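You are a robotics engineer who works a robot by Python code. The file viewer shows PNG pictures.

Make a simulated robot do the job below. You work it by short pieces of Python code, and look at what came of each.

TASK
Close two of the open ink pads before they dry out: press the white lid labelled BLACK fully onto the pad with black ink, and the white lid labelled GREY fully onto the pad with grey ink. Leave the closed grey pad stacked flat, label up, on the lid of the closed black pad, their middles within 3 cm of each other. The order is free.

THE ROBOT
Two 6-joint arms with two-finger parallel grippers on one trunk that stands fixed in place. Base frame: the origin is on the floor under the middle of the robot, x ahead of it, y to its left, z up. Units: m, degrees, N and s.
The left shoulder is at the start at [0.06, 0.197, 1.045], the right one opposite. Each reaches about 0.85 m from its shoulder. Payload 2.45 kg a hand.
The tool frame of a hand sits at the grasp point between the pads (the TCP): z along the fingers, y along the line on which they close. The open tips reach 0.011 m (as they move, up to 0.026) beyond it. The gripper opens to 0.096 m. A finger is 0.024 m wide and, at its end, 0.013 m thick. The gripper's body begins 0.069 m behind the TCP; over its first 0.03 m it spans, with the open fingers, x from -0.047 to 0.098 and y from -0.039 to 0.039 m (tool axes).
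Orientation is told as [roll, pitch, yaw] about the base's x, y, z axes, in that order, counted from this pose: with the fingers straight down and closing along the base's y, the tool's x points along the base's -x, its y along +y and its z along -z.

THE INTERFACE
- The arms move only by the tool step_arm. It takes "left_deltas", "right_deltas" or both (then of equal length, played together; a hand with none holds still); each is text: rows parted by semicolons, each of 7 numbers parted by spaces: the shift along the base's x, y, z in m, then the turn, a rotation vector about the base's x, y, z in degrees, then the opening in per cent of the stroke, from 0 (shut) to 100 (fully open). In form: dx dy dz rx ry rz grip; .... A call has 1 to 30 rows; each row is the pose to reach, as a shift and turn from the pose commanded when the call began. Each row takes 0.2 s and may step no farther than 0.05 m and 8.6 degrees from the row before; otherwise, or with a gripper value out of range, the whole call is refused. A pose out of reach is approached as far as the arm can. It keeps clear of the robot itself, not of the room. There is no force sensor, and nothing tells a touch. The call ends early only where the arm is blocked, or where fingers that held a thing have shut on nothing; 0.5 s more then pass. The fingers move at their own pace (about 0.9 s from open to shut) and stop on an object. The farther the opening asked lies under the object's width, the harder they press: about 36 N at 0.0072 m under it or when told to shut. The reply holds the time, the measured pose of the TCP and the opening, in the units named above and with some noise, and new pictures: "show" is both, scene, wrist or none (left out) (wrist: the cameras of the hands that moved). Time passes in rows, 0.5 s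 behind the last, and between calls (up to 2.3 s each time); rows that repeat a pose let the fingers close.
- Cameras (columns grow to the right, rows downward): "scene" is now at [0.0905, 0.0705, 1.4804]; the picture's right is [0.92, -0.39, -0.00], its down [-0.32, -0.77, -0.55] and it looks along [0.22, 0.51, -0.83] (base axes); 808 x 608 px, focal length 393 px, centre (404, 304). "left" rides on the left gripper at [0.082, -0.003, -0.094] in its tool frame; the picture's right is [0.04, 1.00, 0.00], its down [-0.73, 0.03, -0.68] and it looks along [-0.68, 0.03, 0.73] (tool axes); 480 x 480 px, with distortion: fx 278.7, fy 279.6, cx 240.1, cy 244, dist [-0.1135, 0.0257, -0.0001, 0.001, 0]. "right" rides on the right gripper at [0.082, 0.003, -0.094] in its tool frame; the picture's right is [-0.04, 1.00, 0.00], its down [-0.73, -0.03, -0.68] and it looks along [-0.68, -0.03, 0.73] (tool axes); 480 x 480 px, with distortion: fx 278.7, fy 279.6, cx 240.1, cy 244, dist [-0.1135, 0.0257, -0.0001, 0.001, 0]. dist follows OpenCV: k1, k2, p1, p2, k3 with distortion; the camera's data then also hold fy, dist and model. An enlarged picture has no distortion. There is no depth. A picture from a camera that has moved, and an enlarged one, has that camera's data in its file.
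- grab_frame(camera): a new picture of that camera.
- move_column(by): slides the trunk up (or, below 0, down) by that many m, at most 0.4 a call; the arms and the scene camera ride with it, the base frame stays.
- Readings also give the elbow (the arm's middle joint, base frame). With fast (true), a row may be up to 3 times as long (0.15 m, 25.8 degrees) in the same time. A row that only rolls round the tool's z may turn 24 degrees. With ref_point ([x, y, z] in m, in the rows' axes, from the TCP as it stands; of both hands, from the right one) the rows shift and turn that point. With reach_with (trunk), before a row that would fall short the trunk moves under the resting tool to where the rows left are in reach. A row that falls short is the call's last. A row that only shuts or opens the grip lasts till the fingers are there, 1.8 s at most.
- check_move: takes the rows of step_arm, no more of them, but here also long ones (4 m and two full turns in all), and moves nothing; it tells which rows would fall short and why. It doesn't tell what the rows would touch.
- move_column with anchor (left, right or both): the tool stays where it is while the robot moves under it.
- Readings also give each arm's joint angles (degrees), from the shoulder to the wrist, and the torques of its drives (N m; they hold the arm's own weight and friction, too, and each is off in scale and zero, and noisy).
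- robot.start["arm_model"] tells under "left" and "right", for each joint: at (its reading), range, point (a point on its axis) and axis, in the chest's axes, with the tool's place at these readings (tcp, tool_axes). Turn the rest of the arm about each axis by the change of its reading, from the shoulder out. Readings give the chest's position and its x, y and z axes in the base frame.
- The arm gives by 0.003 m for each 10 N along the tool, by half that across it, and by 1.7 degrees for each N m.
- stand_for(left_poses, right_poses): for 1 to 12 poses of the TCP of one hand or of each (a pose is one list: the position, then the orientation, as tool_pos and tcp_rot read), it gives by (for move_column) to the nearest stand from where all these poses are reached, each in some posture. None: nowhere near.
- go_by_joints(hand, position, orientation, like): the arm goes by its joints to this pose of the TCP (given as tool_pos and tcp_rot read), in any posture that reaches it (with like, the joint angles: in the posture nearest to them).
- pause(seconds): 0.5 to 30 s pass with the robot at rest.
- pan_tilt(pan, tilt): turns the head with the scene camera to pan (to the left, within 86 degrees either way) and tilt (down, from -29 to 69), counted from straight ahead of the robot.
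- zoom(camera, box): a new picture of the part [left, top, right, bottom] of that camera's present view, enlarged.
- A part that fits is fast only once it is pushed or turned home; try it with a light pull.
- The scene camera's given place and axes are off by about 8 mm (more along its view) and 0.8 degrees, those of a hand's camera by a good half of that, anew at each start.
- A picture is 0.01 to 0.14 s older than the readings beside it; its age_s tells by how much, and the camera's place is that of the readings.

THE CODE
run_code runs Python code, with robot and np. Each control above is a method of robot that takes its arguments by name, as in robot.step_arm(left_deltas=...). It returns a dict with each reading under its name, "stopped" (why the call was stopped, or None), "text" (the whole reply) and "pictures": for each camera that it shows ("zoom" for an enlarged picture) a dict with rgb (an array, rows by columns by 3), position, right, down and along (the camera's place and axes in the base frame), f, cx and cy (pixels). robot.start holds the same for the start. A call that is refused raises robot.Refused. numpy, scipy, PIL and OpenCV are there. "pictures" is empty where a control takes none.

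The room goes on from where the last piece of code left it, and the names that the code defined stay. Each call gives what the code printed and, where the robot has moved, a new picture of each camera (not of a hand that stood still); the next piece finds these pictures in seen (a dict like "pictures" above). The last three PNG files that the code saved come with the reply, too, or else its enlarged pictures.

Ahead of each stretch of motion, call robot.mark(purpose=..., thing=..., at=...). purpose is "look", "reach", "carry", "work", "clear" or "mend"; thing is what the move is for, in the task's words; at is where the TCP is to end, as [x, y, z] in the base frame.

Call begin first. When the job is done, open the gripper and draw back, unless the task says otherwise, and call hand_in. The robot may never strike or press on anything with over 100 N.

Request:
begin()

```text
The code runs in /workdir/runs/start0.
time_s: 0.0
left_tool_pos: [0.2916, 0.3713, 0.9758]
left_tcp_rot: [0.0, 0.1, -0.1]
left_grip_width: 0.0959
left_joint angles: [25.8, -5.8, 0.0, 130.2, -24.1, 49.2, -10.9]
left_joint torques: [-2.42, -10.04, 0.28, -5.09, -0.14, 0.04, 0.05]
left_elbow: [0.0621, 0.3126, 1.362]
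right_tool_pos: [0.4346, 0.0534, 1.0145]
right_tcp_rot: [0.0, 0.1, 0.0]
right_grip_width: 0.096
right_joint angles: [-38.9, 38.1, 0.0, 89.8, -17.0, 66.0, 47.7]
right_joint torques: [-6.34, -13.95, 1.19, -5.18, 0.07, 0.06, 0.0]
right_elbow: [0.2431, -0.1402, 1.3232]
trunk travel left (down, up): [-0.52, 0.07]
chest position: [0.0018, -0.0009, 1.0442]
chest axes: [[1.0, 0.0, -0.0004], [0.0, 1.0, 0.0], [0.0004, 0.0, 1.0]]
head pan, tilt: [67.1, 56.3]
at 0 s; pictures: scene, right, left
```

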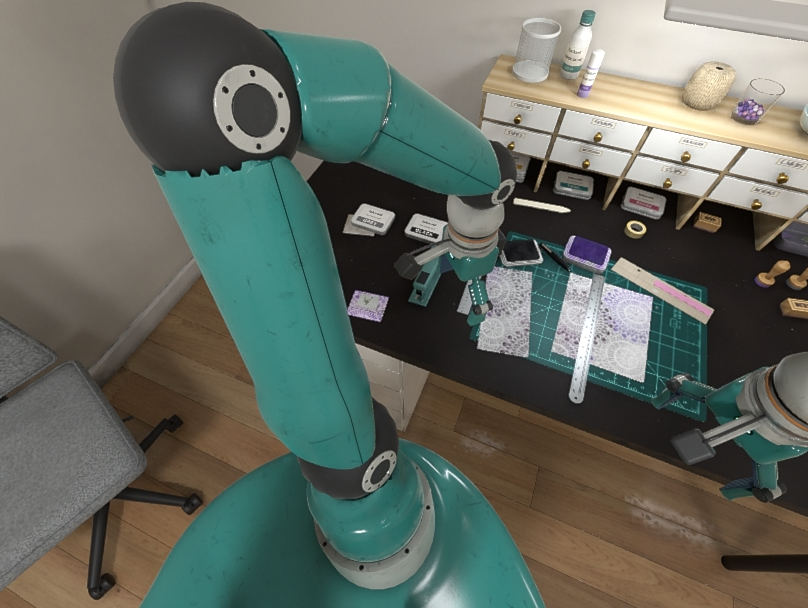

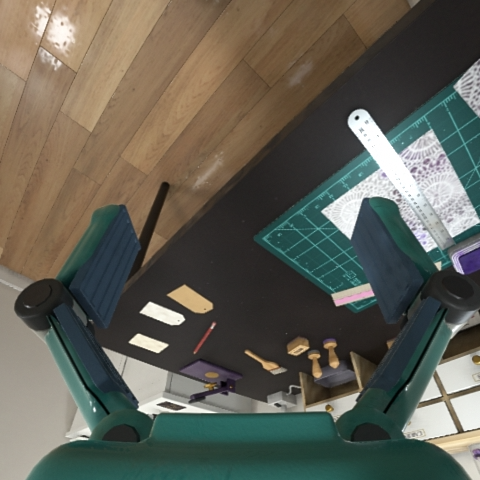

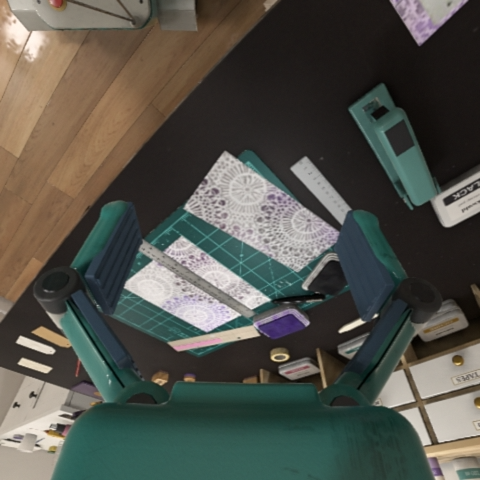

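```python
print(robot.start['text'])
print(robot.start['arm_model'])
for k,v in robot.start['pictures'].items():
    print(k,{a:b for a,b in v.items() if a!='rgb'})
z1=robot.zoom(camera='scene',box=[330,170,490,290])
z2=robot.zoom(camera='scene',box=[460,180,620,300])
z3=robot.zoom(camera='left',box=[240,150,480,390])
```

```text
time_s: 0.0
left_tool_pos: [0.2916, 0.3713, 0.9758]
left_tcp_rot: [0.0, 0.1, -0.1]
left_grip_width: 0.0959
left_joint angles: [25.8, -5.8, 0.0, 130.2, -24.1, 49.2, -10.9]
left_joint torques: [-2.42, -10.04, 0.28, -5.09, -0.14, 0.04, 0.05]
left_elbow: [0.0621, 0.3126, 1.362]
right_tool_pos: [0.4346, 0.0534, 1.0145]
right_tcp_rot: [0.0, 0.1, 0.0]
right_grip_width: 0.096
right_joint angles: [-38.9, 38.1, 0.0, 89.8, -17.0, 66.0, 47.7]
right_joint torques: [-6.34, -13.95, 1.19, -5.18, 0.07, 0.06, 0.0]
right_elbow: [0.2431, -0.1402, 1.3232]
trunk travel left (down, up): [-0.52, 0.07]
chest position: [0.0018, -0.0009, 1.0442]
chest axes: [[1.0, 0.0, -0.0004], [0.0, 1.0, 0.0], [0.0004, 0.0, 1.0]]
head pan, tilt: [67.1, 56.3]
{'left': {'at': [25.75, -5.78, 0.0, 130.2, -24.09, 49.16, -10.88], 'range': [[-129.0, 129.0], [-84.0, 118.0], [0.0, 0.0], [2.0, 147.0], [-164.0, 164.0], [-115.0, 115.0], [-172.0, 172.0]], 'point': [[0.0596, 0.1429, -0.147], [0.0596, 0.1972, 0.0015], [0.0504, 0.2273, 0.0969], [0.0609, 0.3133, 0.3175], [0.1468, 0.3445, 0.2824], [0.2909, 0.3722, 0.1557], [0.2909, 0.3722, 0.0857]], 'axis': [[-0.0004, 0.3429, 0.9394], [-0.4344, 0.8461, -0.309], [0.0, 0.0, 0.0], [-0.4344, 0.8461, -0.309], [-0.7432, -0.1429, 0.6536], [-0.1889, 0.982, -0.0001], [-0.0005, 0.0, 1.0]], 'slides': [False, False, False, False, False, False, False], 'tcp': [0.291, 0.3722, -0.066], 'tool_axes': [[-1.0, -0.0001, -0.0005], [-0.0001, 1.0, 0.0], [0.0005, 0.0, -1.0]]},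 'right': {'at': [-38.86, 38.1, 0.0, 89.75, -16.98, 66.02, 47.69], 'range': [[-129.0, 129.0], [-84.0, 118.0], [0.0, 0.0], [2.0, 147.0], [-164.0, 164.0], [-115.0, 115.0], [-172.0, 172.0]], 'point': [[0.0596, -0.143, -0.147], [0.0596, -0.1972, 0.0015], [0.1078, -0.1878, 0.0891], [0.242, -0.1419, 0.279], [0.3151, -0.077, 0.2729], [0.4344, 0.0541, 0.1941], [0.4344, 0.0541, 0.1241]], 'axis': [[0.0004, 0.3429, -0.9394], [-0.6275, 0.7315, 0.2668], [0.0, 0.0, 0.0], [-0.6275, 0.7315, 0.2668], [0.6151, 0.6758, -0.4062], [-0.7396, 0.6731, -0.0001], [0.0003, 0.0002, -1.0]], 'slides': [False, False, False, False, False, False, False], 'tcp': [0.4345, 0.0541, -0.0275], 'tool_axes': [[-1.0, -0.0001, -0.0003], [-0.0001, 1.0, 0.0002], [0.0003, 0.0002, -1.0]]}}
scene {'position': array([0.0905, 0.0705, 1.4804]), 'right': array([ 9.211e-01, -3.894e-01, -4.000e-04]), 'down': array([-0.3242, -0.7663, -0.5547]), 'along': array([ 0.2157,  0.511 , -0.8321]), 'f': 393.4, 'cx': 404.0, 'cy': 304.0, 'age_s': 0.019}
right {'position': array([0.353 , 0.0569, 1.1074]), 'right': array([ 0.0397,  0.9992, -0.0012]), 'down': array([ 0.7336, -0.0283,  0.679 ]), 'along': array([ 0.6784, -0.0279, -0.7342]), 'f': 278.7, 'cx': 240.1, 'cy': 244.0, 'fy': 279.6, 'dist': array([-1.135e-01,  2.570e-02, -1.000e-04,  1.000e-03,  0.000e+00]), 'model': 'radial', 'age_s': 0.041}
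left {'position': array([0.2101, 0.3689, 1.0703]), 'right': array([-3.970e-02,  9.992e-01,  2.000e-04]), 'down': array([0.733 , 0.029 , 0.6796]), 'along': array([ 0.6791,  0.027 , -0.7336]), 'f': 278.7, 'cx': 240.1, 'cy': 244.0, 'fy': 279.6, 'dist': array([-1.135e-01,  2.570e-02, -1.000e-04,  1.000e-03,  0.000e+00]), 'model': 'radial', 'age_s': 0.028}
at 0 s; pictures: 002_zoom.png, 003_zoom.png, 004_zoom.png
```

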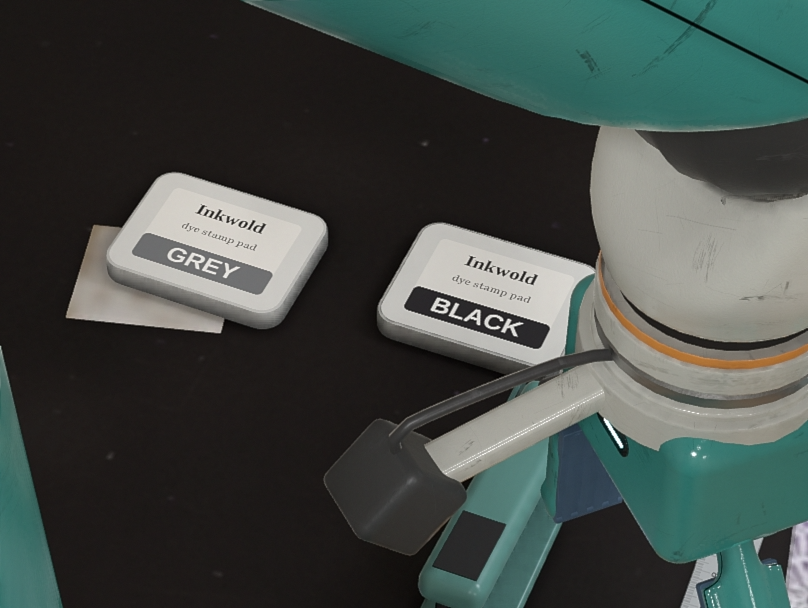

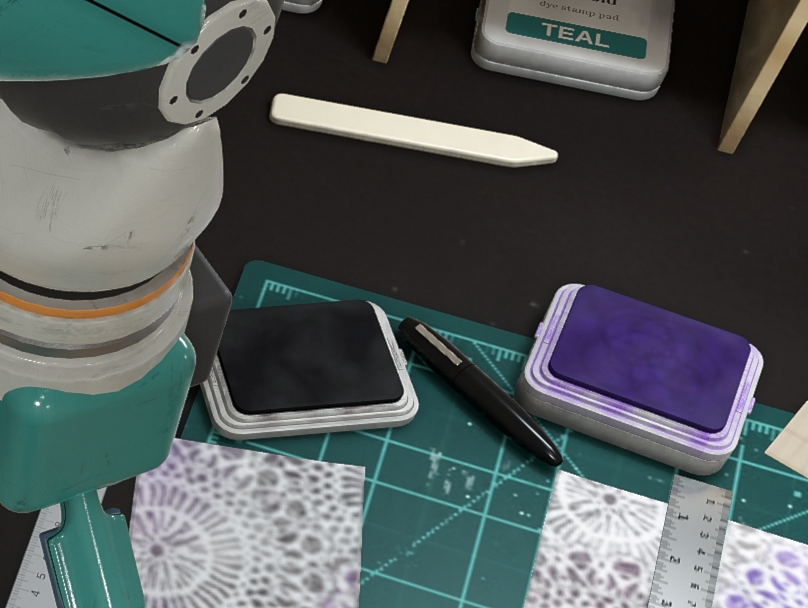

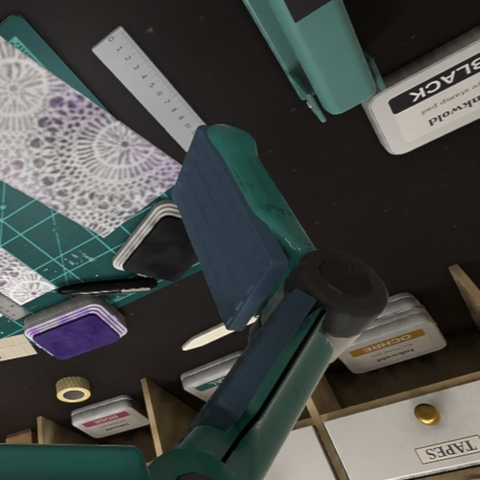

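```python
z1=robot.zoom(camera='scene',box=[440,200,560,290])
z2=robot.zoom(camera='scene',box=[500,130,808,361])
z3=robot.zoom(camera='right',box=[120,180,480,480])
```

```text
at 0 s; pictures: 005_zoom.png, 006_zoom.png, 007_zoom.png
```

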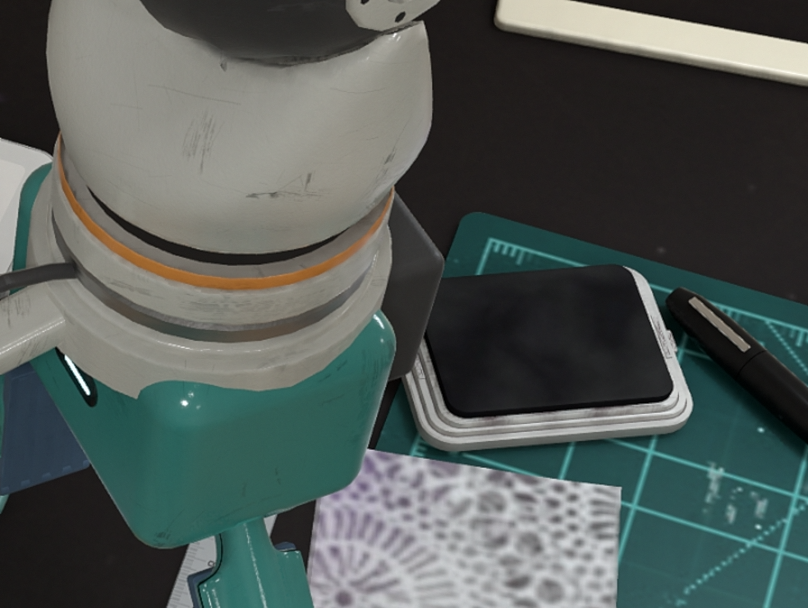

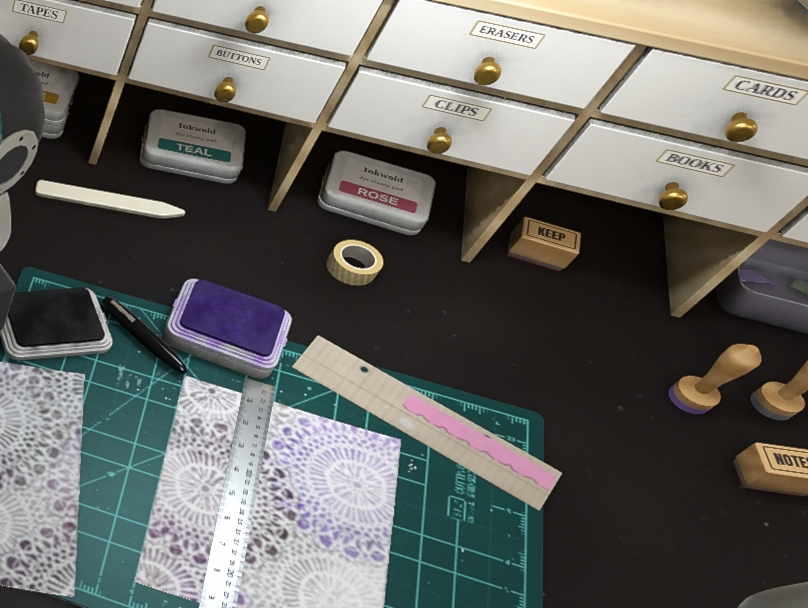

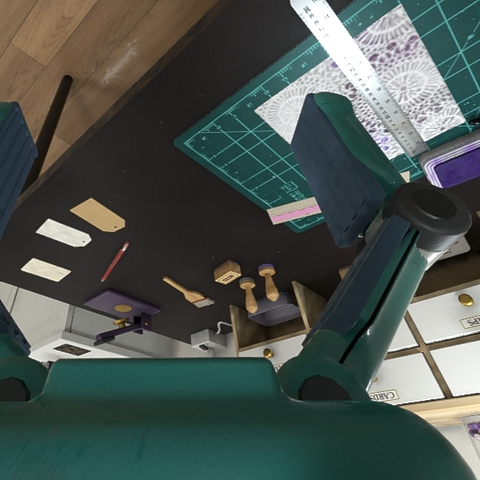

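```python
import cv2
from PIL import Image
from scipy.spatial.transform import Rotation as Rot
def ray(p,u,v):
    fx=p['f']; fy=p.get('fy',fx)
    if p.get('dist') is not None:
        K=np.array([[fx,0,p['cx']],[0,fy,p['cy']],[0,0,1]])
        x,y=cv2.undistortPoints(np.array([[[u,v]]],float),K,np.array(p['dist'],float)).ravel()
    else:
        x=(u-p['cx'])/fx; y=(v-p['cy'])/fy
    d=x*np.array(p['right'])+y*np.array(p['down'])+np.array(p['along'])
    return np.array(p['position']),d/np.linalg.norm(d)
def onz(p,u,v,z):
    o,d=ray(p,u,v); return o+d*(z-o[2])/d[2]
def proj(p,P):
    P=np.atleast_2d(P)-np.array(p['position'])
    c=np.stack([P@np.array(p['right']),P@np.array(p['down']),P@np.array(p['along'])],1)
    fx=p['f']; fy=p.get('fy',fx)
    K=np.array([[fx,0,p['cx']],[0,fy,p['cy']],[0,0,1]])
    dist=np.array(p['dist'],float) if p.get('dist') is not None else np.zeros(5)
    return cv2.projectPoints(c,np.zeros(3),np.zeros(3),K,dist)[0].reshape(-1,2)
def tri(*obs):
    A=np.zeros((3,3));b=np.zeros(3);R=[]
    for p,u,v in obs:
        o,d=ray(p,u,v);M=np.eye(3)-np.outer(d,d);A+=M;b+=M@o;R.append((o,M))
    X=np.linalg.solve(A,b)
    return X,[round(float(np.linalg.norm(M@(X-o))),4) for o,M in R]
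np.set_printoptions(precision=4,suppress=True)
S0=robot.start['pictures']
print('ruler hole',tri((S0['scene'],577,398),(S0['right'],357,117)))
print('mat corner',tri((S0['scene'],703,418),(S0['right'],254,238)))
print('paper corner',tri((S0['scene'],477,349),(S0['left'],225,151)))
print('paper corner2',tri((S0['scene'],528,357),(S0['left'],184,208),(S0['right'],454,87)))
print('tape',tri((S0['scene'],636,227),(S0['left'],280,356)))
print({k:v for k,v in z1['pictures']['zoom'].items() if k!='rgb'})
za=robot.zoom(camera='left',box=[270,230,390,350])
zb=robot.zoom(camera='left',box=[340,70,480,240])
zc=robot.zoom(camera='scene',box=[380,190,520,330])
```

```text
ruler hole (array([0.4474, 0.1705, 0.8363]), [0.0065, 0.0065])
mat corner (array([0.8733, 0.0691, 0.5277]), [0.0068, 0.0068])
paper corner (array([0.3684, 0.3571, 0.7423]), [0.0095, 0.0095])
paper corner2 (array([0.4366, 0.2984, 0.7692]), [0.0159, 0.0086, 0.0082])
tape (array([0.9341, 0.5097, 0.7345]), [0.0047, 0.0047])
{'position': array([0.0905, 0.0705, 1.4804]), 'right': array([ 0.9211, -0.3894, -0.0004]), 'down': array([-0.3242, -0.7663, -0.5547]), 'along': array([ 0.2157,  0.511 , -0.8321]), 'f': 2648.8, 'cx': -242.4, 'cy': 701.3, 'age_s': 0.019}
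at 0 s; pictures: 008_zoom.png, 009_zoom.png, 010_zoom.png
```

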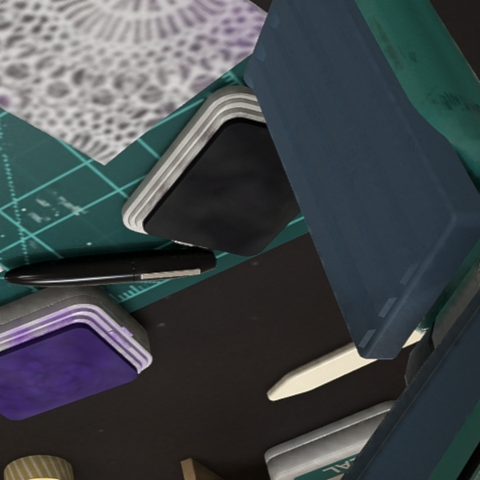

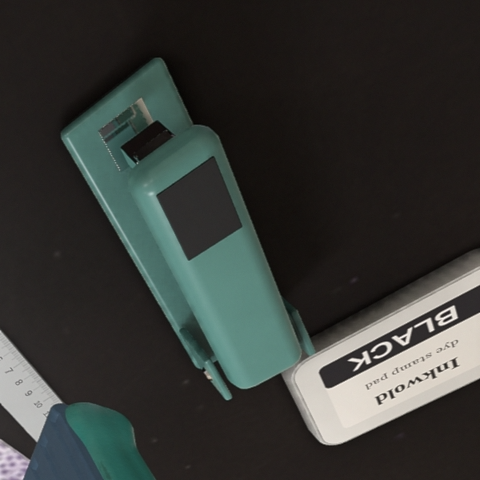

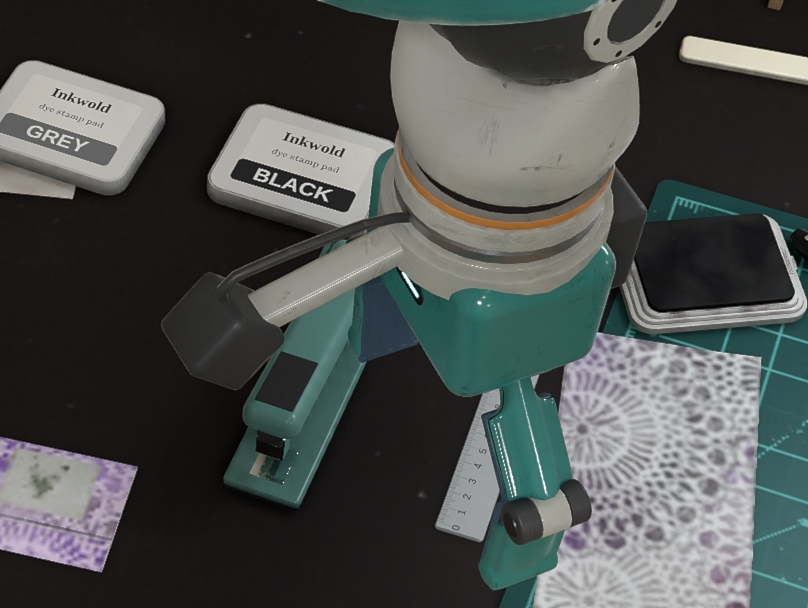

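```python
def ortho(p,z,xr,yr,res=0.001):
    # image: up = +x, left = +y
    xs=np.arange(xr[1],xr[0],-res); ys=np.arange(yr[1],yr[0],-res)
    X,Y=np.meshgrid(xs,ys,indexing='ij')
    P=np.stack([X.ravel(),Y.ravel(),np.full(X.size,z)],1)-np.array(p['position'])
    c=np.stack([P@np.array(p['right']),P@np.array(p['down']),P@np.array(p['along'])],1)
    x=c[:,0]/c[:,2];y=c[:,1]/c[:,2]
    bad=(c[:,2]<0.01)|(x*x+y*y>4)
    if p.get('dist') is not None:
        k1,k2,p1,p2,k3=p['dist'];r2=x*x+y*y;k=1+k1*r2+k2*r2**2+k3*r2**3
        x,y=x*k+2*p1*x*y+p2*(r2+2*x*x),y*k+p1*(r2+2*y*y)+2*p2*x*y
    u=p['f']*x+p['cx'];v=p.get('fy',p['f'])*y+p['cy']
    u[bad]=-10
    return cv2.remap(np.ascontiguousarray(p['rgb']),u.reshape(X.shape).astype(np.float32),v.reshape(X.shape).astype(np.float32),cv2.INTER_CUBIC)
def grid(im,xr,yr,res,step):
    im=im.copy()
    for x in np.arange(np.ceil(xr[0]/step)*step,xr[1],step):
        r=int(round((xr[1]-x)/res));cv2.line(im,(0,r),(12,r),(255,255,0),1);cv2.putText(im,'%.2f'%x,(14,r+4),0,0.4,(255,255,0),1)
        for y in np.arange(np.ceil(yr[0]/step)*step,yr[1],step):
            c=int(round((yr[1]-y)/res));cv2.drawMarker(im,(c,r),(255,255,0),cv2.MARKER_CROSS,5,1)
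    for y in np.arange(np.ceil(yr[0]/step)*step,yr[1],step):
        c=int(round((yr[1]-y)/res));cv2.line(im,(c,0),(c,12),(255,255,0),1);cv2.putText(im,'%.2f'%y,(c-14,24),0,0.4,(255,255,0),1)
    return im
for k in ['scene','left','right']:
    xr=(-0.1,1.1);yr=(-0.2,1.1)
    Image.fromarray(grid(ortho(S0[k],0.75,xr,yr,0.0015),xr,yr,0.0015,0.1)).save(f'o_{k}.png')
```

```text
at 0 s; pictures: o_scene.png, o_left.png, o_right.png
```

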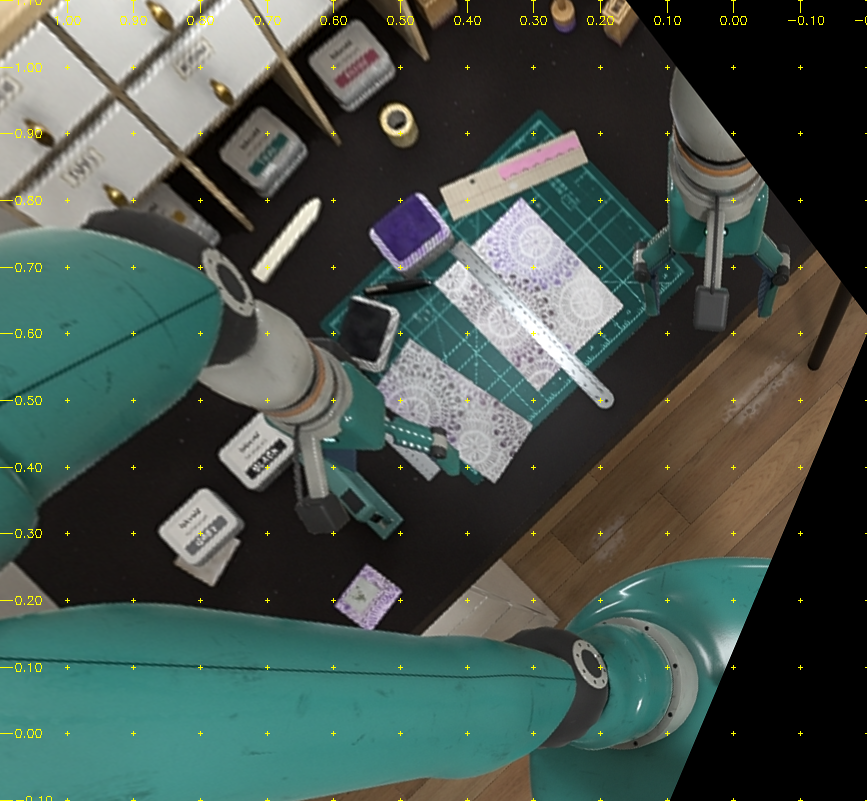

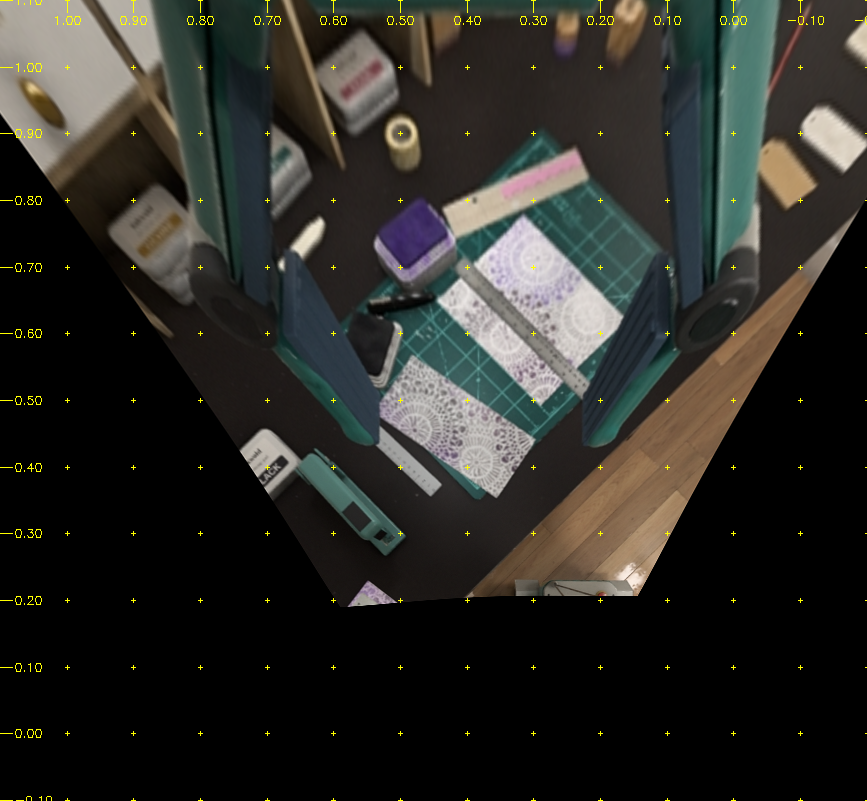

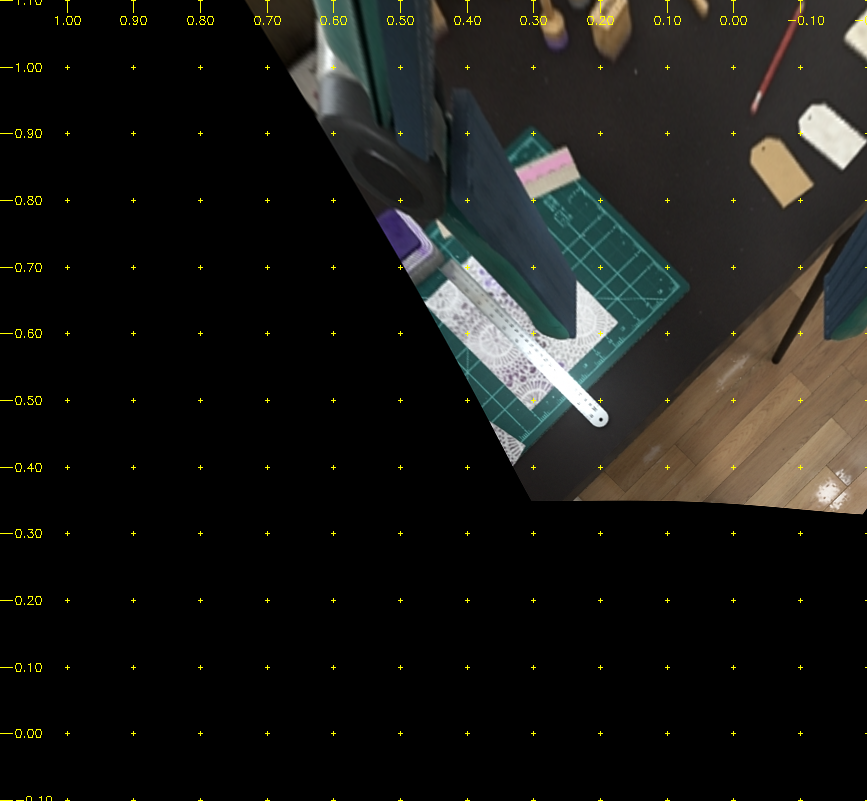

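```python
def hires(cam,box=None,tile=120,ov=12):
    W,H=(808,608) if cam=='scene' else (480,480)
    if box is None: box=[0,0,W,H]
    tw=tile*W/H; th=tile
    nx=max(1,int(np.ceil((box[2]-box[0]-ov)/(tw-ov)))); ny=max(1,int(np.ceil((box[3]-box[1]-ov)/(th-ov))))
    T=[]
    for t in np.linspace(box[1],max(box[1],box[3]-th),ny):
        for l in np.linspace(box[0],max(box[0],box[2]-tw),nx):
            r=robot.zoom(camera=cam,box=[int(l),int(t),int(min(W,int(l)+tw)),int(min(H,int(t)+th))]); T.append(r['pictures']['zoom'])
    f=float(np.median([t['f'] for t in T]))
    ex=np.array([[(0-t['cx'])/t['f'],(0-t['cy'])/t['f'],(t['rgb'].shape[1]-1-t['cx'])/t['f'],(t['rgb'].shape[0]-1-t['cy'])/t['f']] for t in T])
    x0,y0=ex[:,:2].min(0);x1,y1=ex[:,2:].max(0)
    w=int((x1-x0)*f)+1;h=int((y1-y0)*f)+1;cx=-x0*f;cy=-y0*f
    acc=np.zeros((h,w,3),np.float32);ws=np.zeros((h,w),np.float32)
    for t in T:
        s=f/t['f'];M=np.array([[s,0,cx-s*t['cx']],[0,s,cy-s*t['cy']]])
        hh,ww=t['rgb'].shape[:2]
        wt=np.minimum.outer(np.minimum(np.arange(hh),np.arange(hh)[::-1]),np.minimum(np.arange(ww),np.arange(ww)[::-1])).astype(np.float32).clip(0,30)+1e-3
        wt2=cv2.warpAffine(wt,M,(w,h))
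        acc+=cv2.warpAffine(t['rgb'].astype(np.float32),M,(w,h),flags=cv2.INTER_CUBIC,borderMode=cv2.BORDER_REPLICATE)*wt2[...,None];ws+=wt2
    out={k:np.mean([t[k] for t in T],0) for k in ['position','right','down','along']}
    out.update(rgb=(acc/np.maximum(ws,1e-6)[...,None]).clip(0,255).astype(np.uint8),f=f,cx=cx,cy=cy,tiles=[{k:v for k,v in t.items() if k!='rgb'} for t in T])
    return out
H={}
H['L0']=hires('left',[0,0,480,400]);H['R0']=hires('right',[100,0,480,420]);H['S0']=hires('scene',[300,100,808,520])
for k in H: print(k,H[k]['rgb'].shape,H[k]['f'],np.std([t['position'] for t in H[k]['tiles']],0),np.std([t['along'] for t in H[k]['tiles']],0))
print([(t['f'],t['cx'],t['cy']) for t in H['L0']['tiles']])
Image.fromarray(H['L0']['rgb']).save('L0.png');Image.fromarray(H['S0']['rgb']).save('S0.png')
print(robot.grab_frame(camera='left')['text'])
for P in ([0.40,0.685,0.775,0,0,-43],[0.40,0.685,0.92,0,0,-43],[0.285,0.78,0.775,0,0,-43],[0.56,0.54,0.78,0,0,-20]):
    try: print(P,robot.stand_for(left_poses=[P])['text'])
    except Exception as e: print(P,e)
```

```text
L0 (1576, 1889, 3) 961.4000000000001 [0. 0. 0.] [0. 0. 0.]
R0 (1717, 1562, 3) 1004.7 [0. 0. 0.] [0. 0. 0.]
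S0 (2128, 2571, 3) 1993.2 [0. 0. 0.] [0. 0. 0.]
[(895.0, 883.7, 893.9), (920.2, 568.6, 897.9), (958.2, 241.5, 914.5), (925.4, -87.5, 900.0), (905.1, -405.3, 898.5), (917.8, 885.2, 569.0), (1025.0, 591.1, 592.9), (1065.3, 240.8, 598.3), (1031.0, -110.9, 594.1), (929.0, -408.2, 571.3), (953.7, 900.4, 232.3), (1059.8, 594.5, 231.7), (1102.9, 240.6, 231.8), (1065.3, -114.6, 231.9), (964.6, -423.5, 232.1), (914.3, 883.6, -106.1), (1021.4, 590.7, -131.7), (1059.8, 240.9, -136.7), (1027.3, -110.3, -132.8), (926.6, -407.4, -109.1)]
taken
[0.4, 0.685, 0.775, 0, 0, -43] by: None
[0.4, 0.685, 0.92, 0, 0, -43] by: None
[0.285, 0.78, 0.775, 0, 0, -43] by: None
[0.56, 0.54, 0.78, 0, 0, -20] by: None
at 0 s; pictures: scene, L0.png
```

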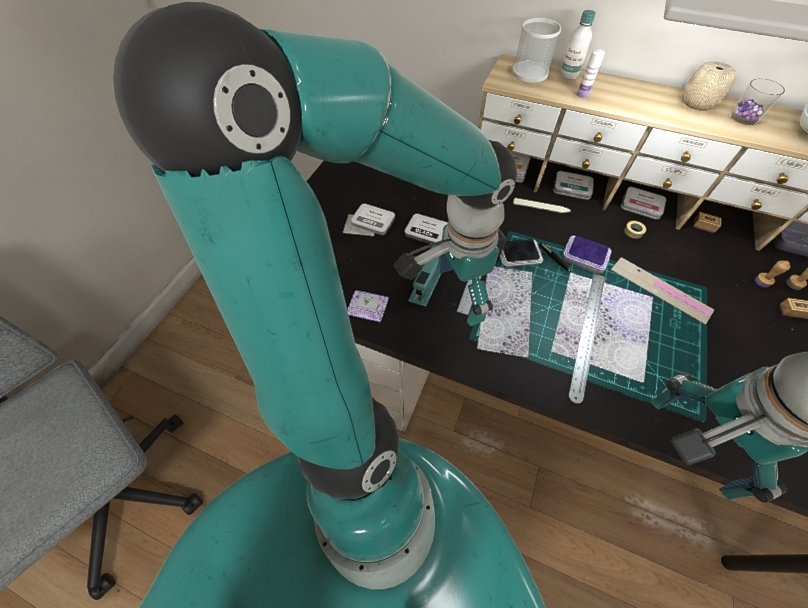

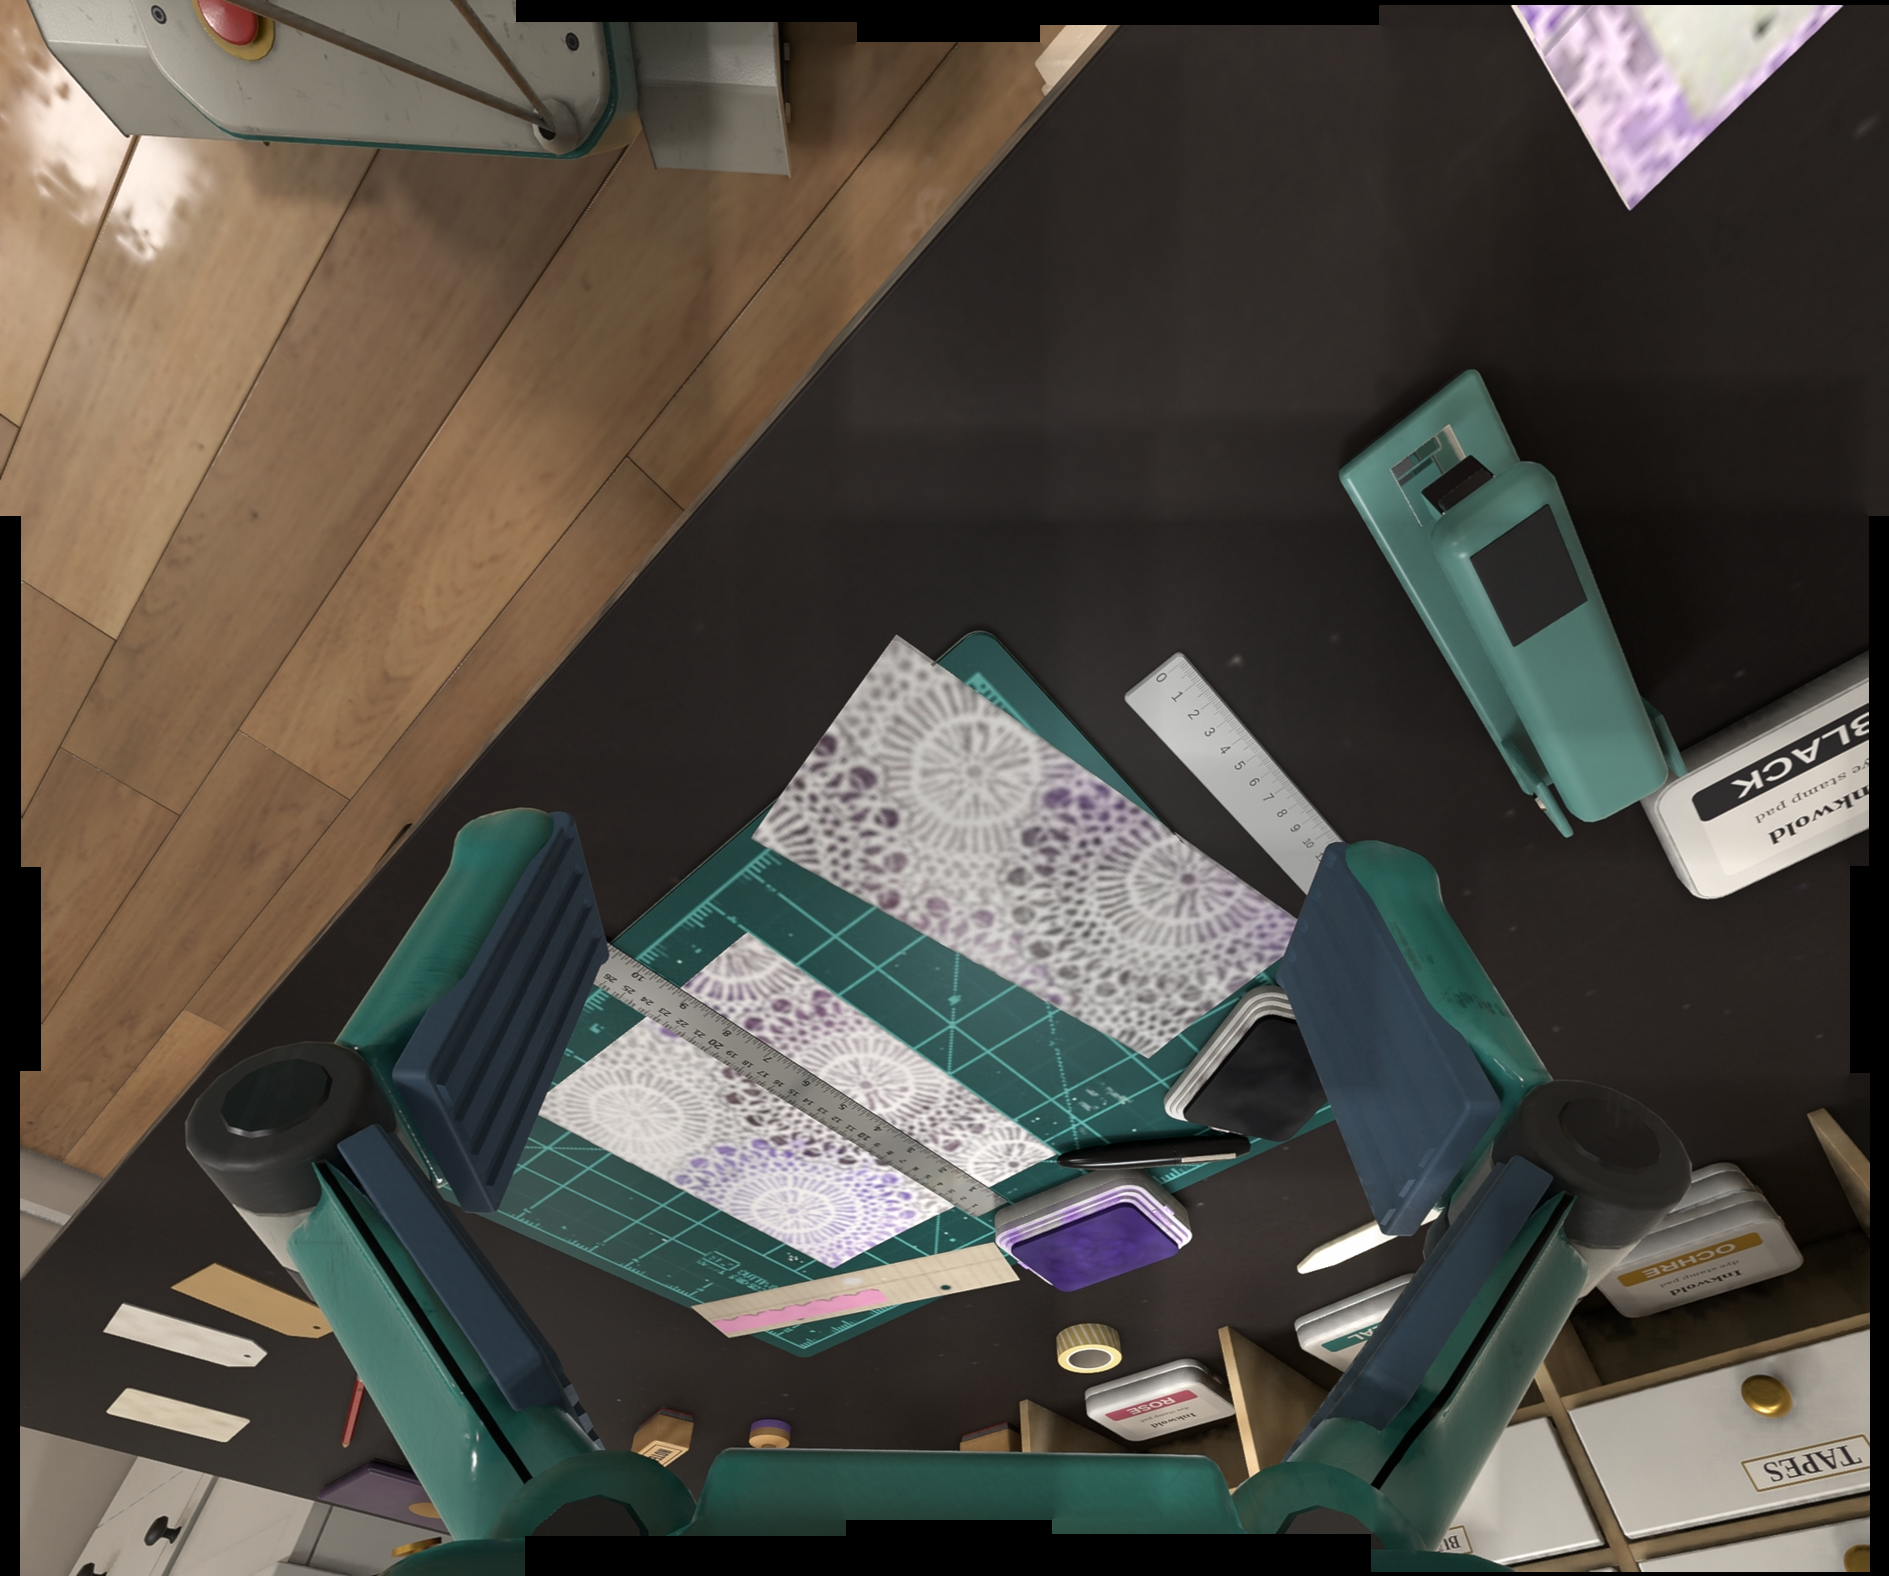

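```python
from scipy.optimize import least_squares
def match(pa,pb,z,xr,yr,res=0.0005,thr=4):
    A=ortho(pa,z,xr,yr,res);B=ortho(pb,z,xr,yr,res)
    s=cv2.SIFT_create(contrastThreshold=0.02)
    ka,da=s.detectAndCompute(cv2.cvtColor(A,cv2.COLOR_RGB2GRAY),None);kb,db=s.detectAndCompute(cv2.cvtColor(B,cv2.COLOR_RGB2GRAY),None)
    m=[a for a,b in cv2.BFMatcher().knnMatch(da,db,k=2) if a.distance<0.8*b.distance]
    a=np.array([ka[i.queryIdx].pt for i in m]);b=np.array([kb[i.trainIdx].pt for i in m])
    ok=np.linalg.norm(a-b,axis=1)<0.05/res;a=a[ok];b=b[ok]
    Hm,inl=cv2.findHomography(a,b,cv2.RANSAC,thr);inl=inl.ravel()>0
    w=lambda q:np.stack([xr[1]-q[:,1]*res,yr[1]-q[:,0]*res,np.full(len(q),z)],1)
    return proj(pa,w(a[inl])),proj(pb,w(b[inl]))
MT={}
for a,b in [('L0','R0'),('L0','S0'),('R0','S0')]:
    ua,ub=match(H[a],H[b],0.765,(0.3,0.95),(0.0,0.65),thr=2);MT[a,b]=(ua,ub)
    X=[tri((H[a],*p),(H[b],*q)) for p,q in zip(ua,ub)]
    P=np.array([x[0] for x in X]);print(a,b,len(P),P.mean(0),P.std(0),np.mean([x[1][0] for x in X]))
# ruler scale
for z in (0.75,0.76,0.77):
    print(z,np.linalg.norm(onz(H['L0'],1177,696,z)-onz(H['L0'],1309,843,z)),np.linalg.norm(onz(H['L0'],638,975,z)-onz(H['L0'],912,1168,z))/8)
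def Rtool(rpy): return Rot.from_euler('xyz',rpy,degrees=True)
cur_p=np.array([0.2916,0.3713,0.9758]);cur_R=Rtool([0,0,0])
def chk(p,R,g=100):
    d=np.array(p)-cur_p;rv=(R*cur_R.inv()).as_rotvec(degrees=True)
    return robot.check_move(left_deltas=' '.join('%.4f'%v for v in [*d,*rv,g]))['text']
for P in ([0.40,0.685,0.775,0,0,-43],[0.40,0.685,0.92,0,0,-43],[0.285,0.78,0.775,0,0,-43],[0.56,0.54,0.78,0,0,-20]):
    print(P,chk(P[:3],Rtool(P[3:])))
Image.fromarray(H['S0']['rgb'][200:1700,0:1900]).save('S0.png')
```

```text
L0 R0 1022 [0.6078 0.3114 0.7646] [0.0952 0.0701 0.0016] 0.0013524461839530333
L0 S0 3186 [0.6135 0.3558 0.7306] [0.1139 0.0884 0.0116] 0.006667294413057125
R0 S0 1646 [0.6135 0.271  0.7962] [0.1044 0.0804 0.02  ] 0.01007041312272175
0.75 0.09160526640984183 0.024338504627171215
0.76 0.08874528306891638 0.023578638731848976
0.77 0.08588529972799096 0.02281877283652674
[0.4, 0.685, 0.775, 0, 0, -43] every row is in reach
[0.4, 0.685, 0.92, 0, 0, -43] every row is in reach
[0.285, 0.78, 0.775, 0, 0, -43] left hand would fall short: row 1 (row 1: the arm is stretched; short by 0.005 m and 0.0 degrees; the last pose is in reach with the trunk moved by -0.05 m; with reach_with the robot looks for a place from which the rows are in reach)
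[0.56, 0.54, 0.78, 0, 0, -20] every row is in reach
at 0 s; pictures: scene, S0.png
```

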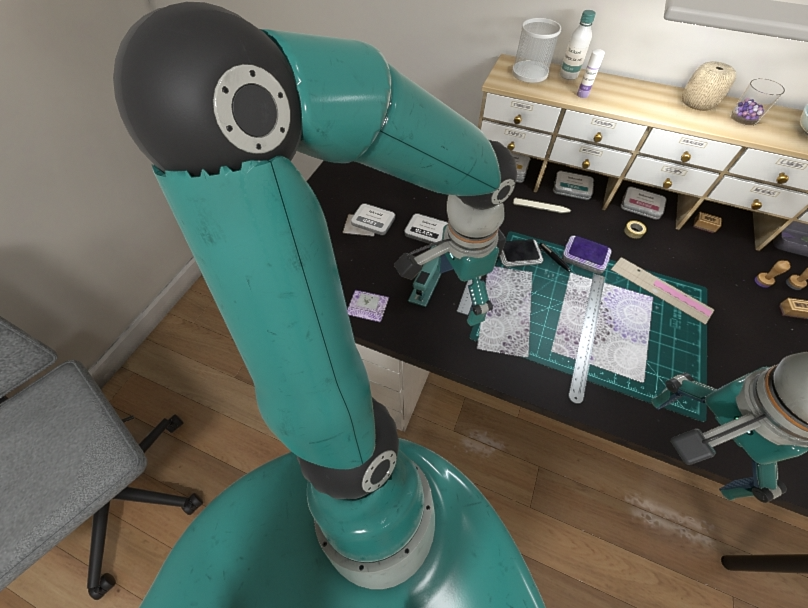

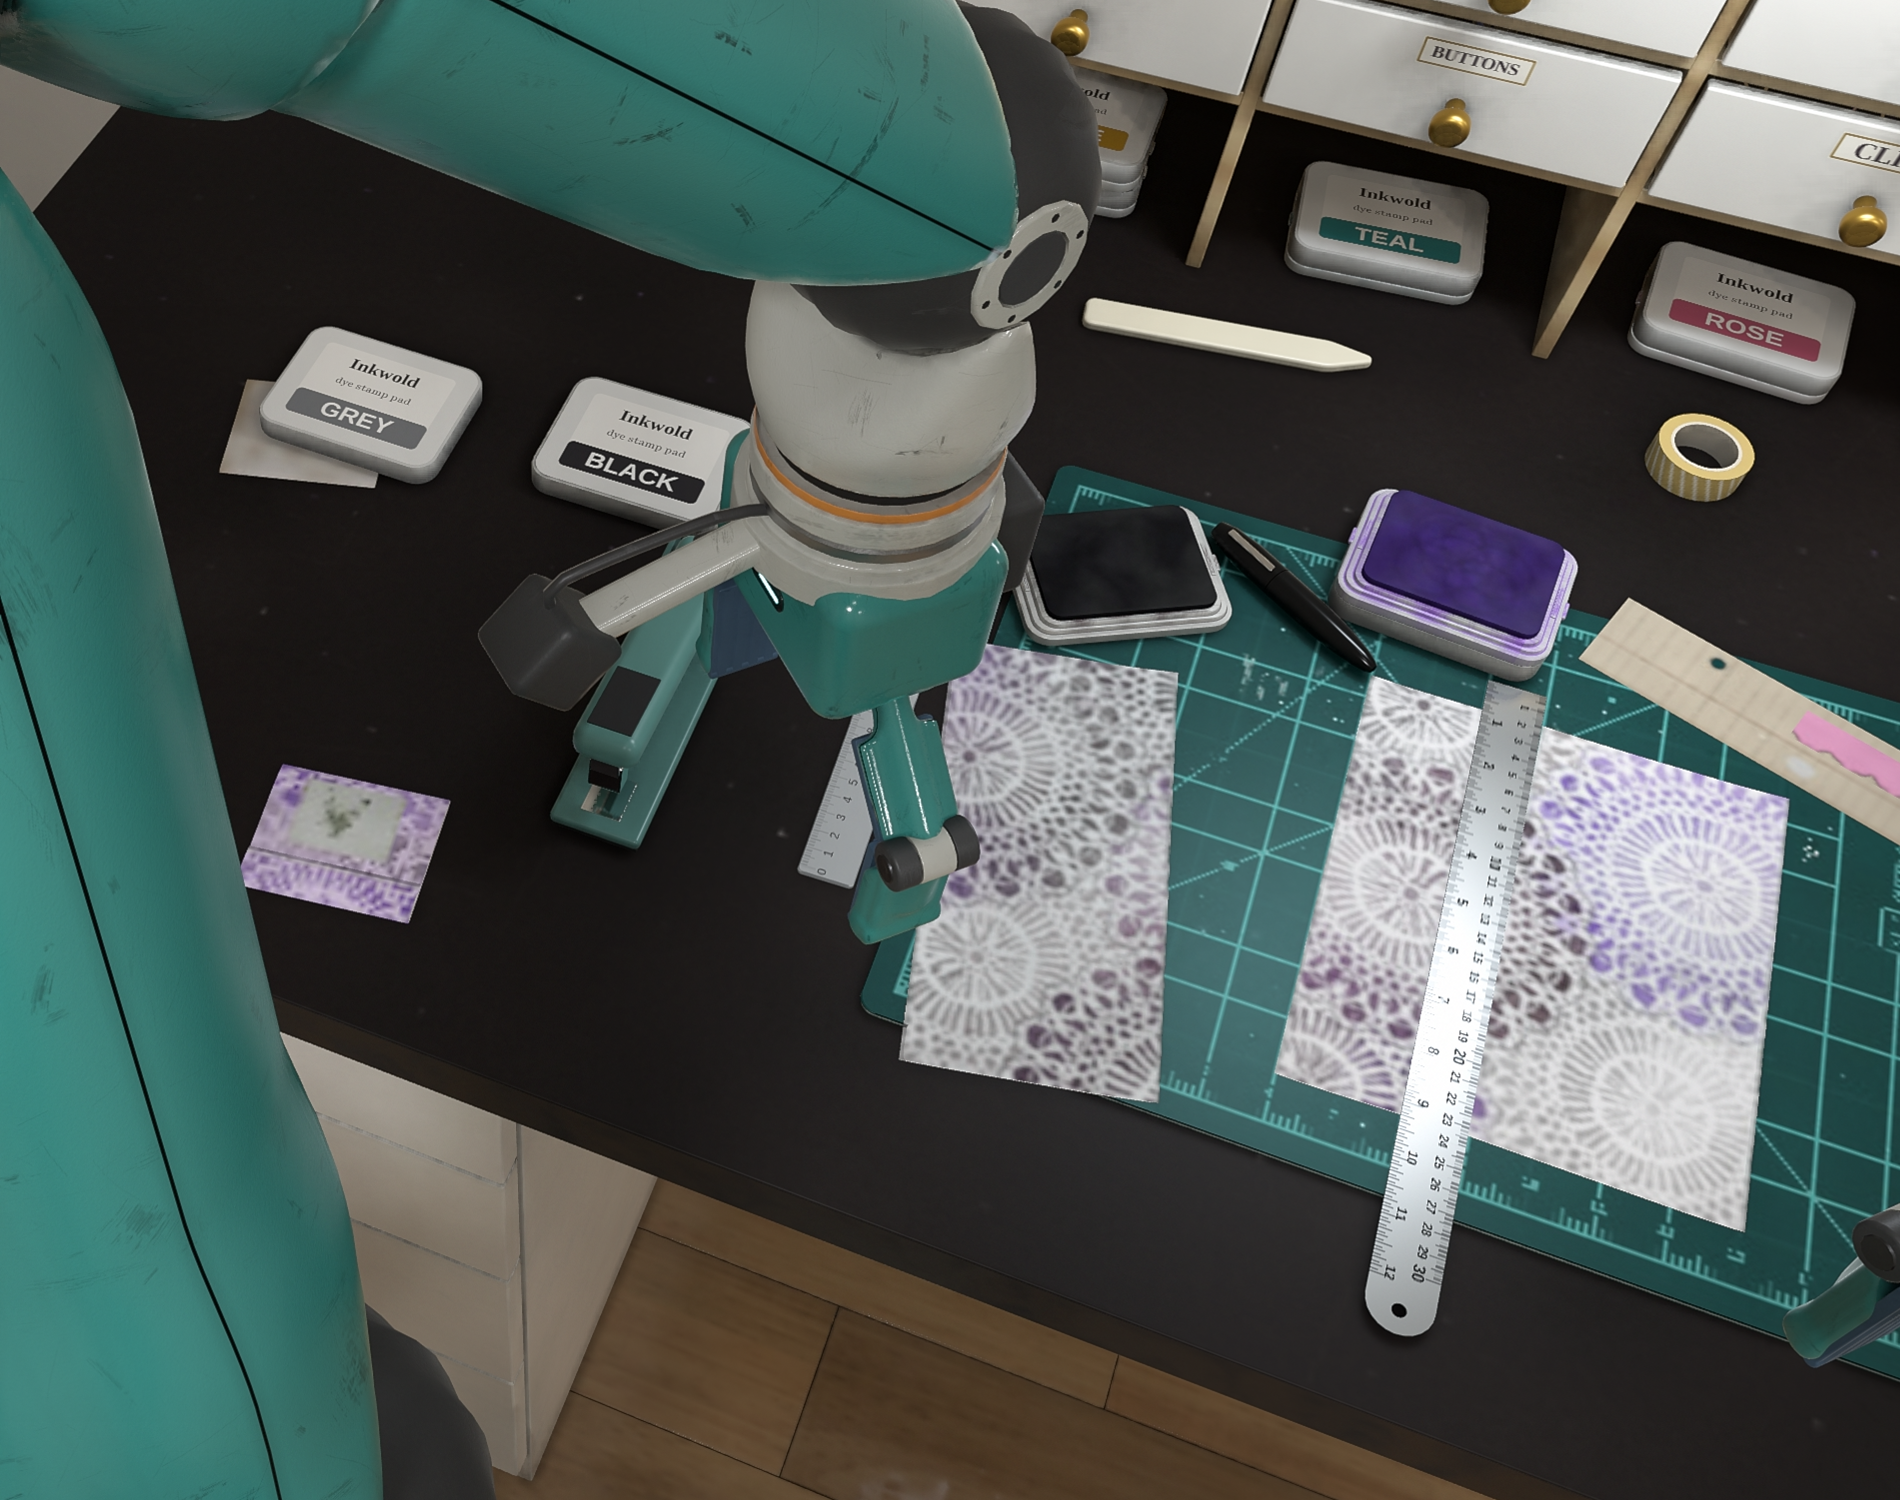

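```python
CAM={'L':'left','R':'right','S':'scene'}
def corr(p,e):
    R=np.stack([p['right'],p['down'],p['along']],1).astype(float)
    U,_,Vt=np.linalg.svd(R);R=U@Vt
    R2=R@Rot.from_rotvec(e[3:6]).as_matrix()
    q=dict(p);q.update(position=np.array(p['position'])+R@e[:3],right=R2[:,0],down=R2[:,1],along=R2[:,2]);return q
def rays(p,uv):
    uv=np.atleast_2d(uv).astype(float)
    d=((uv[:,:1]-p['cx'])/p['f'])*p['right']+((uv[:,1:]-p['cy'])/p['f'])*p['down']+p['along'];return d
def onzs(p,uv,z):
    d=rays(p,uv);return p['position']+d*((z-p['position'][2])/d[:,2])[:,None]
def BA(MT,verbose=True,n=80):
    shots=sorted({k for ab in MT for k in ab});rng=np.random.default_rng(0)
    sub={ab:(lambda i:(u[i],v[i]))(rng.permutation(len(u))[:n]) for ab,(u,v) in MT.items()}
    def unpack(x):
        E={c:x[1+6*i:7+6*i] for i,c in enumerate('LRS')}
        N={s:x[19+6*i:25+6*i] for i,s in enumerate(shots)}
        return x[0],E,N
    sE={'L':[.003]*3+[np.radians(.35)]*3,'R':[.003]*3+[np.radians(.35)]*3,'S':[.006,.006,.01]+[np.radians(.7)]*3}
    sN=np.array([.0004]*3+[np.radians(.08)]*3)
    def f(x):
        z,E,N=unpack(x);C={s:corr(H[s],E[s[0]]+N[s]) for s in shots};r=[]
        for (a,b),(u,v) in sub.items(): r.append(((onzs(C[a],u,z)-onzs(C[b],v,z))[:,:2]/0.0005).ravel())
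        r+= [E[c]/np.array(sE[c]) for c in 'LRS']+[N[s]/sN for s in shots]
        return np.concatenate(r)
    x0=np.zeros(19+6*len(shots));x0[0]=.765
    s=least_squares(f,x0,x_scale=0.001)
    z,E,N=unpack(s.x);sd=np.sqrt(np.diag(np.linalg.inv(s.jac.T@s.jac)))
    if verbose:
        print('zmat',z,'+-',sd[0],'rms',np.sqrt(np.mean(s.fun**2)))
        for i,c in enumerate('LRS'): print(c,E[c][:3]*1000,np.degrees(E[c][3:]),'sd',sd[1+6*i:4+6*i]*1000,np.degrees(sd[4+6*i:7+6*i]))
        for k in shots: print(k,N[k][:3]*1000,np.degrees(N[k][3:]))
    return z,E,{k:corr(H[k],E[k[0]]+N[k]) for k in shots}
zm,E,C=BA(MT)
o=np.array([0,200])
for nm,pts,z in [('grey lid',[(313,320),(492,372),(437,472),(251,413)],zm+0.010),('black lid',[(579,370),(750,418),(690,517),(524,467)],zm+0.010),('black ink',[(1183,504),(1222,607),(1054,619)],zm+0.014),('purple ink',[(1395,487),(1568,545),(1536,636),(1360,575)],zm+0.026)]:
    P=onzs(C['S0'],np.array(pts)+o,z);print(nm,P,P.mean(0))
    for i in range(len(P)):
        d=P[(i+1)%len(P)]-P[i];print('  ',np.linalg.norm(d).round(4),np.degrees(np.arctan2(d[1],d[0])).round(1))
print(tri((C['S0'],688,635),(C['L0'],1778,834)))
```

```text
zmat 0.7691603946939837 +- 0.004200968274211344 rms 0.4256714578155539
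L [-4.4323  2.0506 -3.3888] [-0.1125  0.0095  0.0092] sd [2.6253 2.2124 2.1765] [0.1168 0.1785 0.1797]
R [ 2.4164 -1.298   4.6638] [-0.0407 -0.1938  0.0518] sd [2.6062 2.2262 2.24  ] [0.1288 0.1794 0.1848]
S [-9.543  -5.326   4.1411] [-0.8326 -0.7019 -0.0095] sd [2.9043 2.4152 4.9964] [0.1385 0.1991 0.2148]
L0 [-0.0788  0.0365 -0.0602] [-0.0059  0.0005  0.0005]
R0 [ 0.043  -0.0231  0.0829] [-0.0021 -0.0101  0.0027]
S0 [-0.0424 -0.0237  0.0066] [-0.0109 -0.0092 -0.0001]
grey lid [[0.2688 0.8274 0.7792]
 [0.3379 0.758  0.7792]
 [0.2891 0.7067 0.7792]
 [0.2198 0.7782 0.7792]] [0.2789 0.7676 0.7792]
   0.0979 -45.1
   0.0708 -133.6
   0.0995 134.1
   0.0694 45.1
black lid [[0.3778 0.7424 0.7792]
 [0.4408 0.6802 0.7792]
 [0.3874 0.6341 0.7792]
 [0.3282 0.6935 0.7792]] [0.3836 0.6875 0.7792]
   0.0886 -44.6
   0.0706 -139.2
   0.0838 134.9
   0.0697 44.7
black ink [[0.5991 0.5487 0.7832]
 [0.5816 0.4895 0.7832]
 [0.5092 0.5128 0.7832]] [0.5633 0.517  0.7832]
   0.0617 -106.5
   0.0761 162.2
   0.0968 21.8
purple ink [[0.6848 0.5116 0.7952]
 [0.7348 0.4524 0.7952]
 [0.6888 0.4156 0.7952]
 [0.6393 0.4741 0.7952]] [0.6869 0.4634 0.7952]
   0.0775 -49.8
   0.0589 -141.3
   0.0767 130.3
   0.059 39.5
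(array([0.4096, 0.6849, 0.7762]), [0.0007, 0.0007])
at 0 s; pictures: none, as the robot has not moved
```

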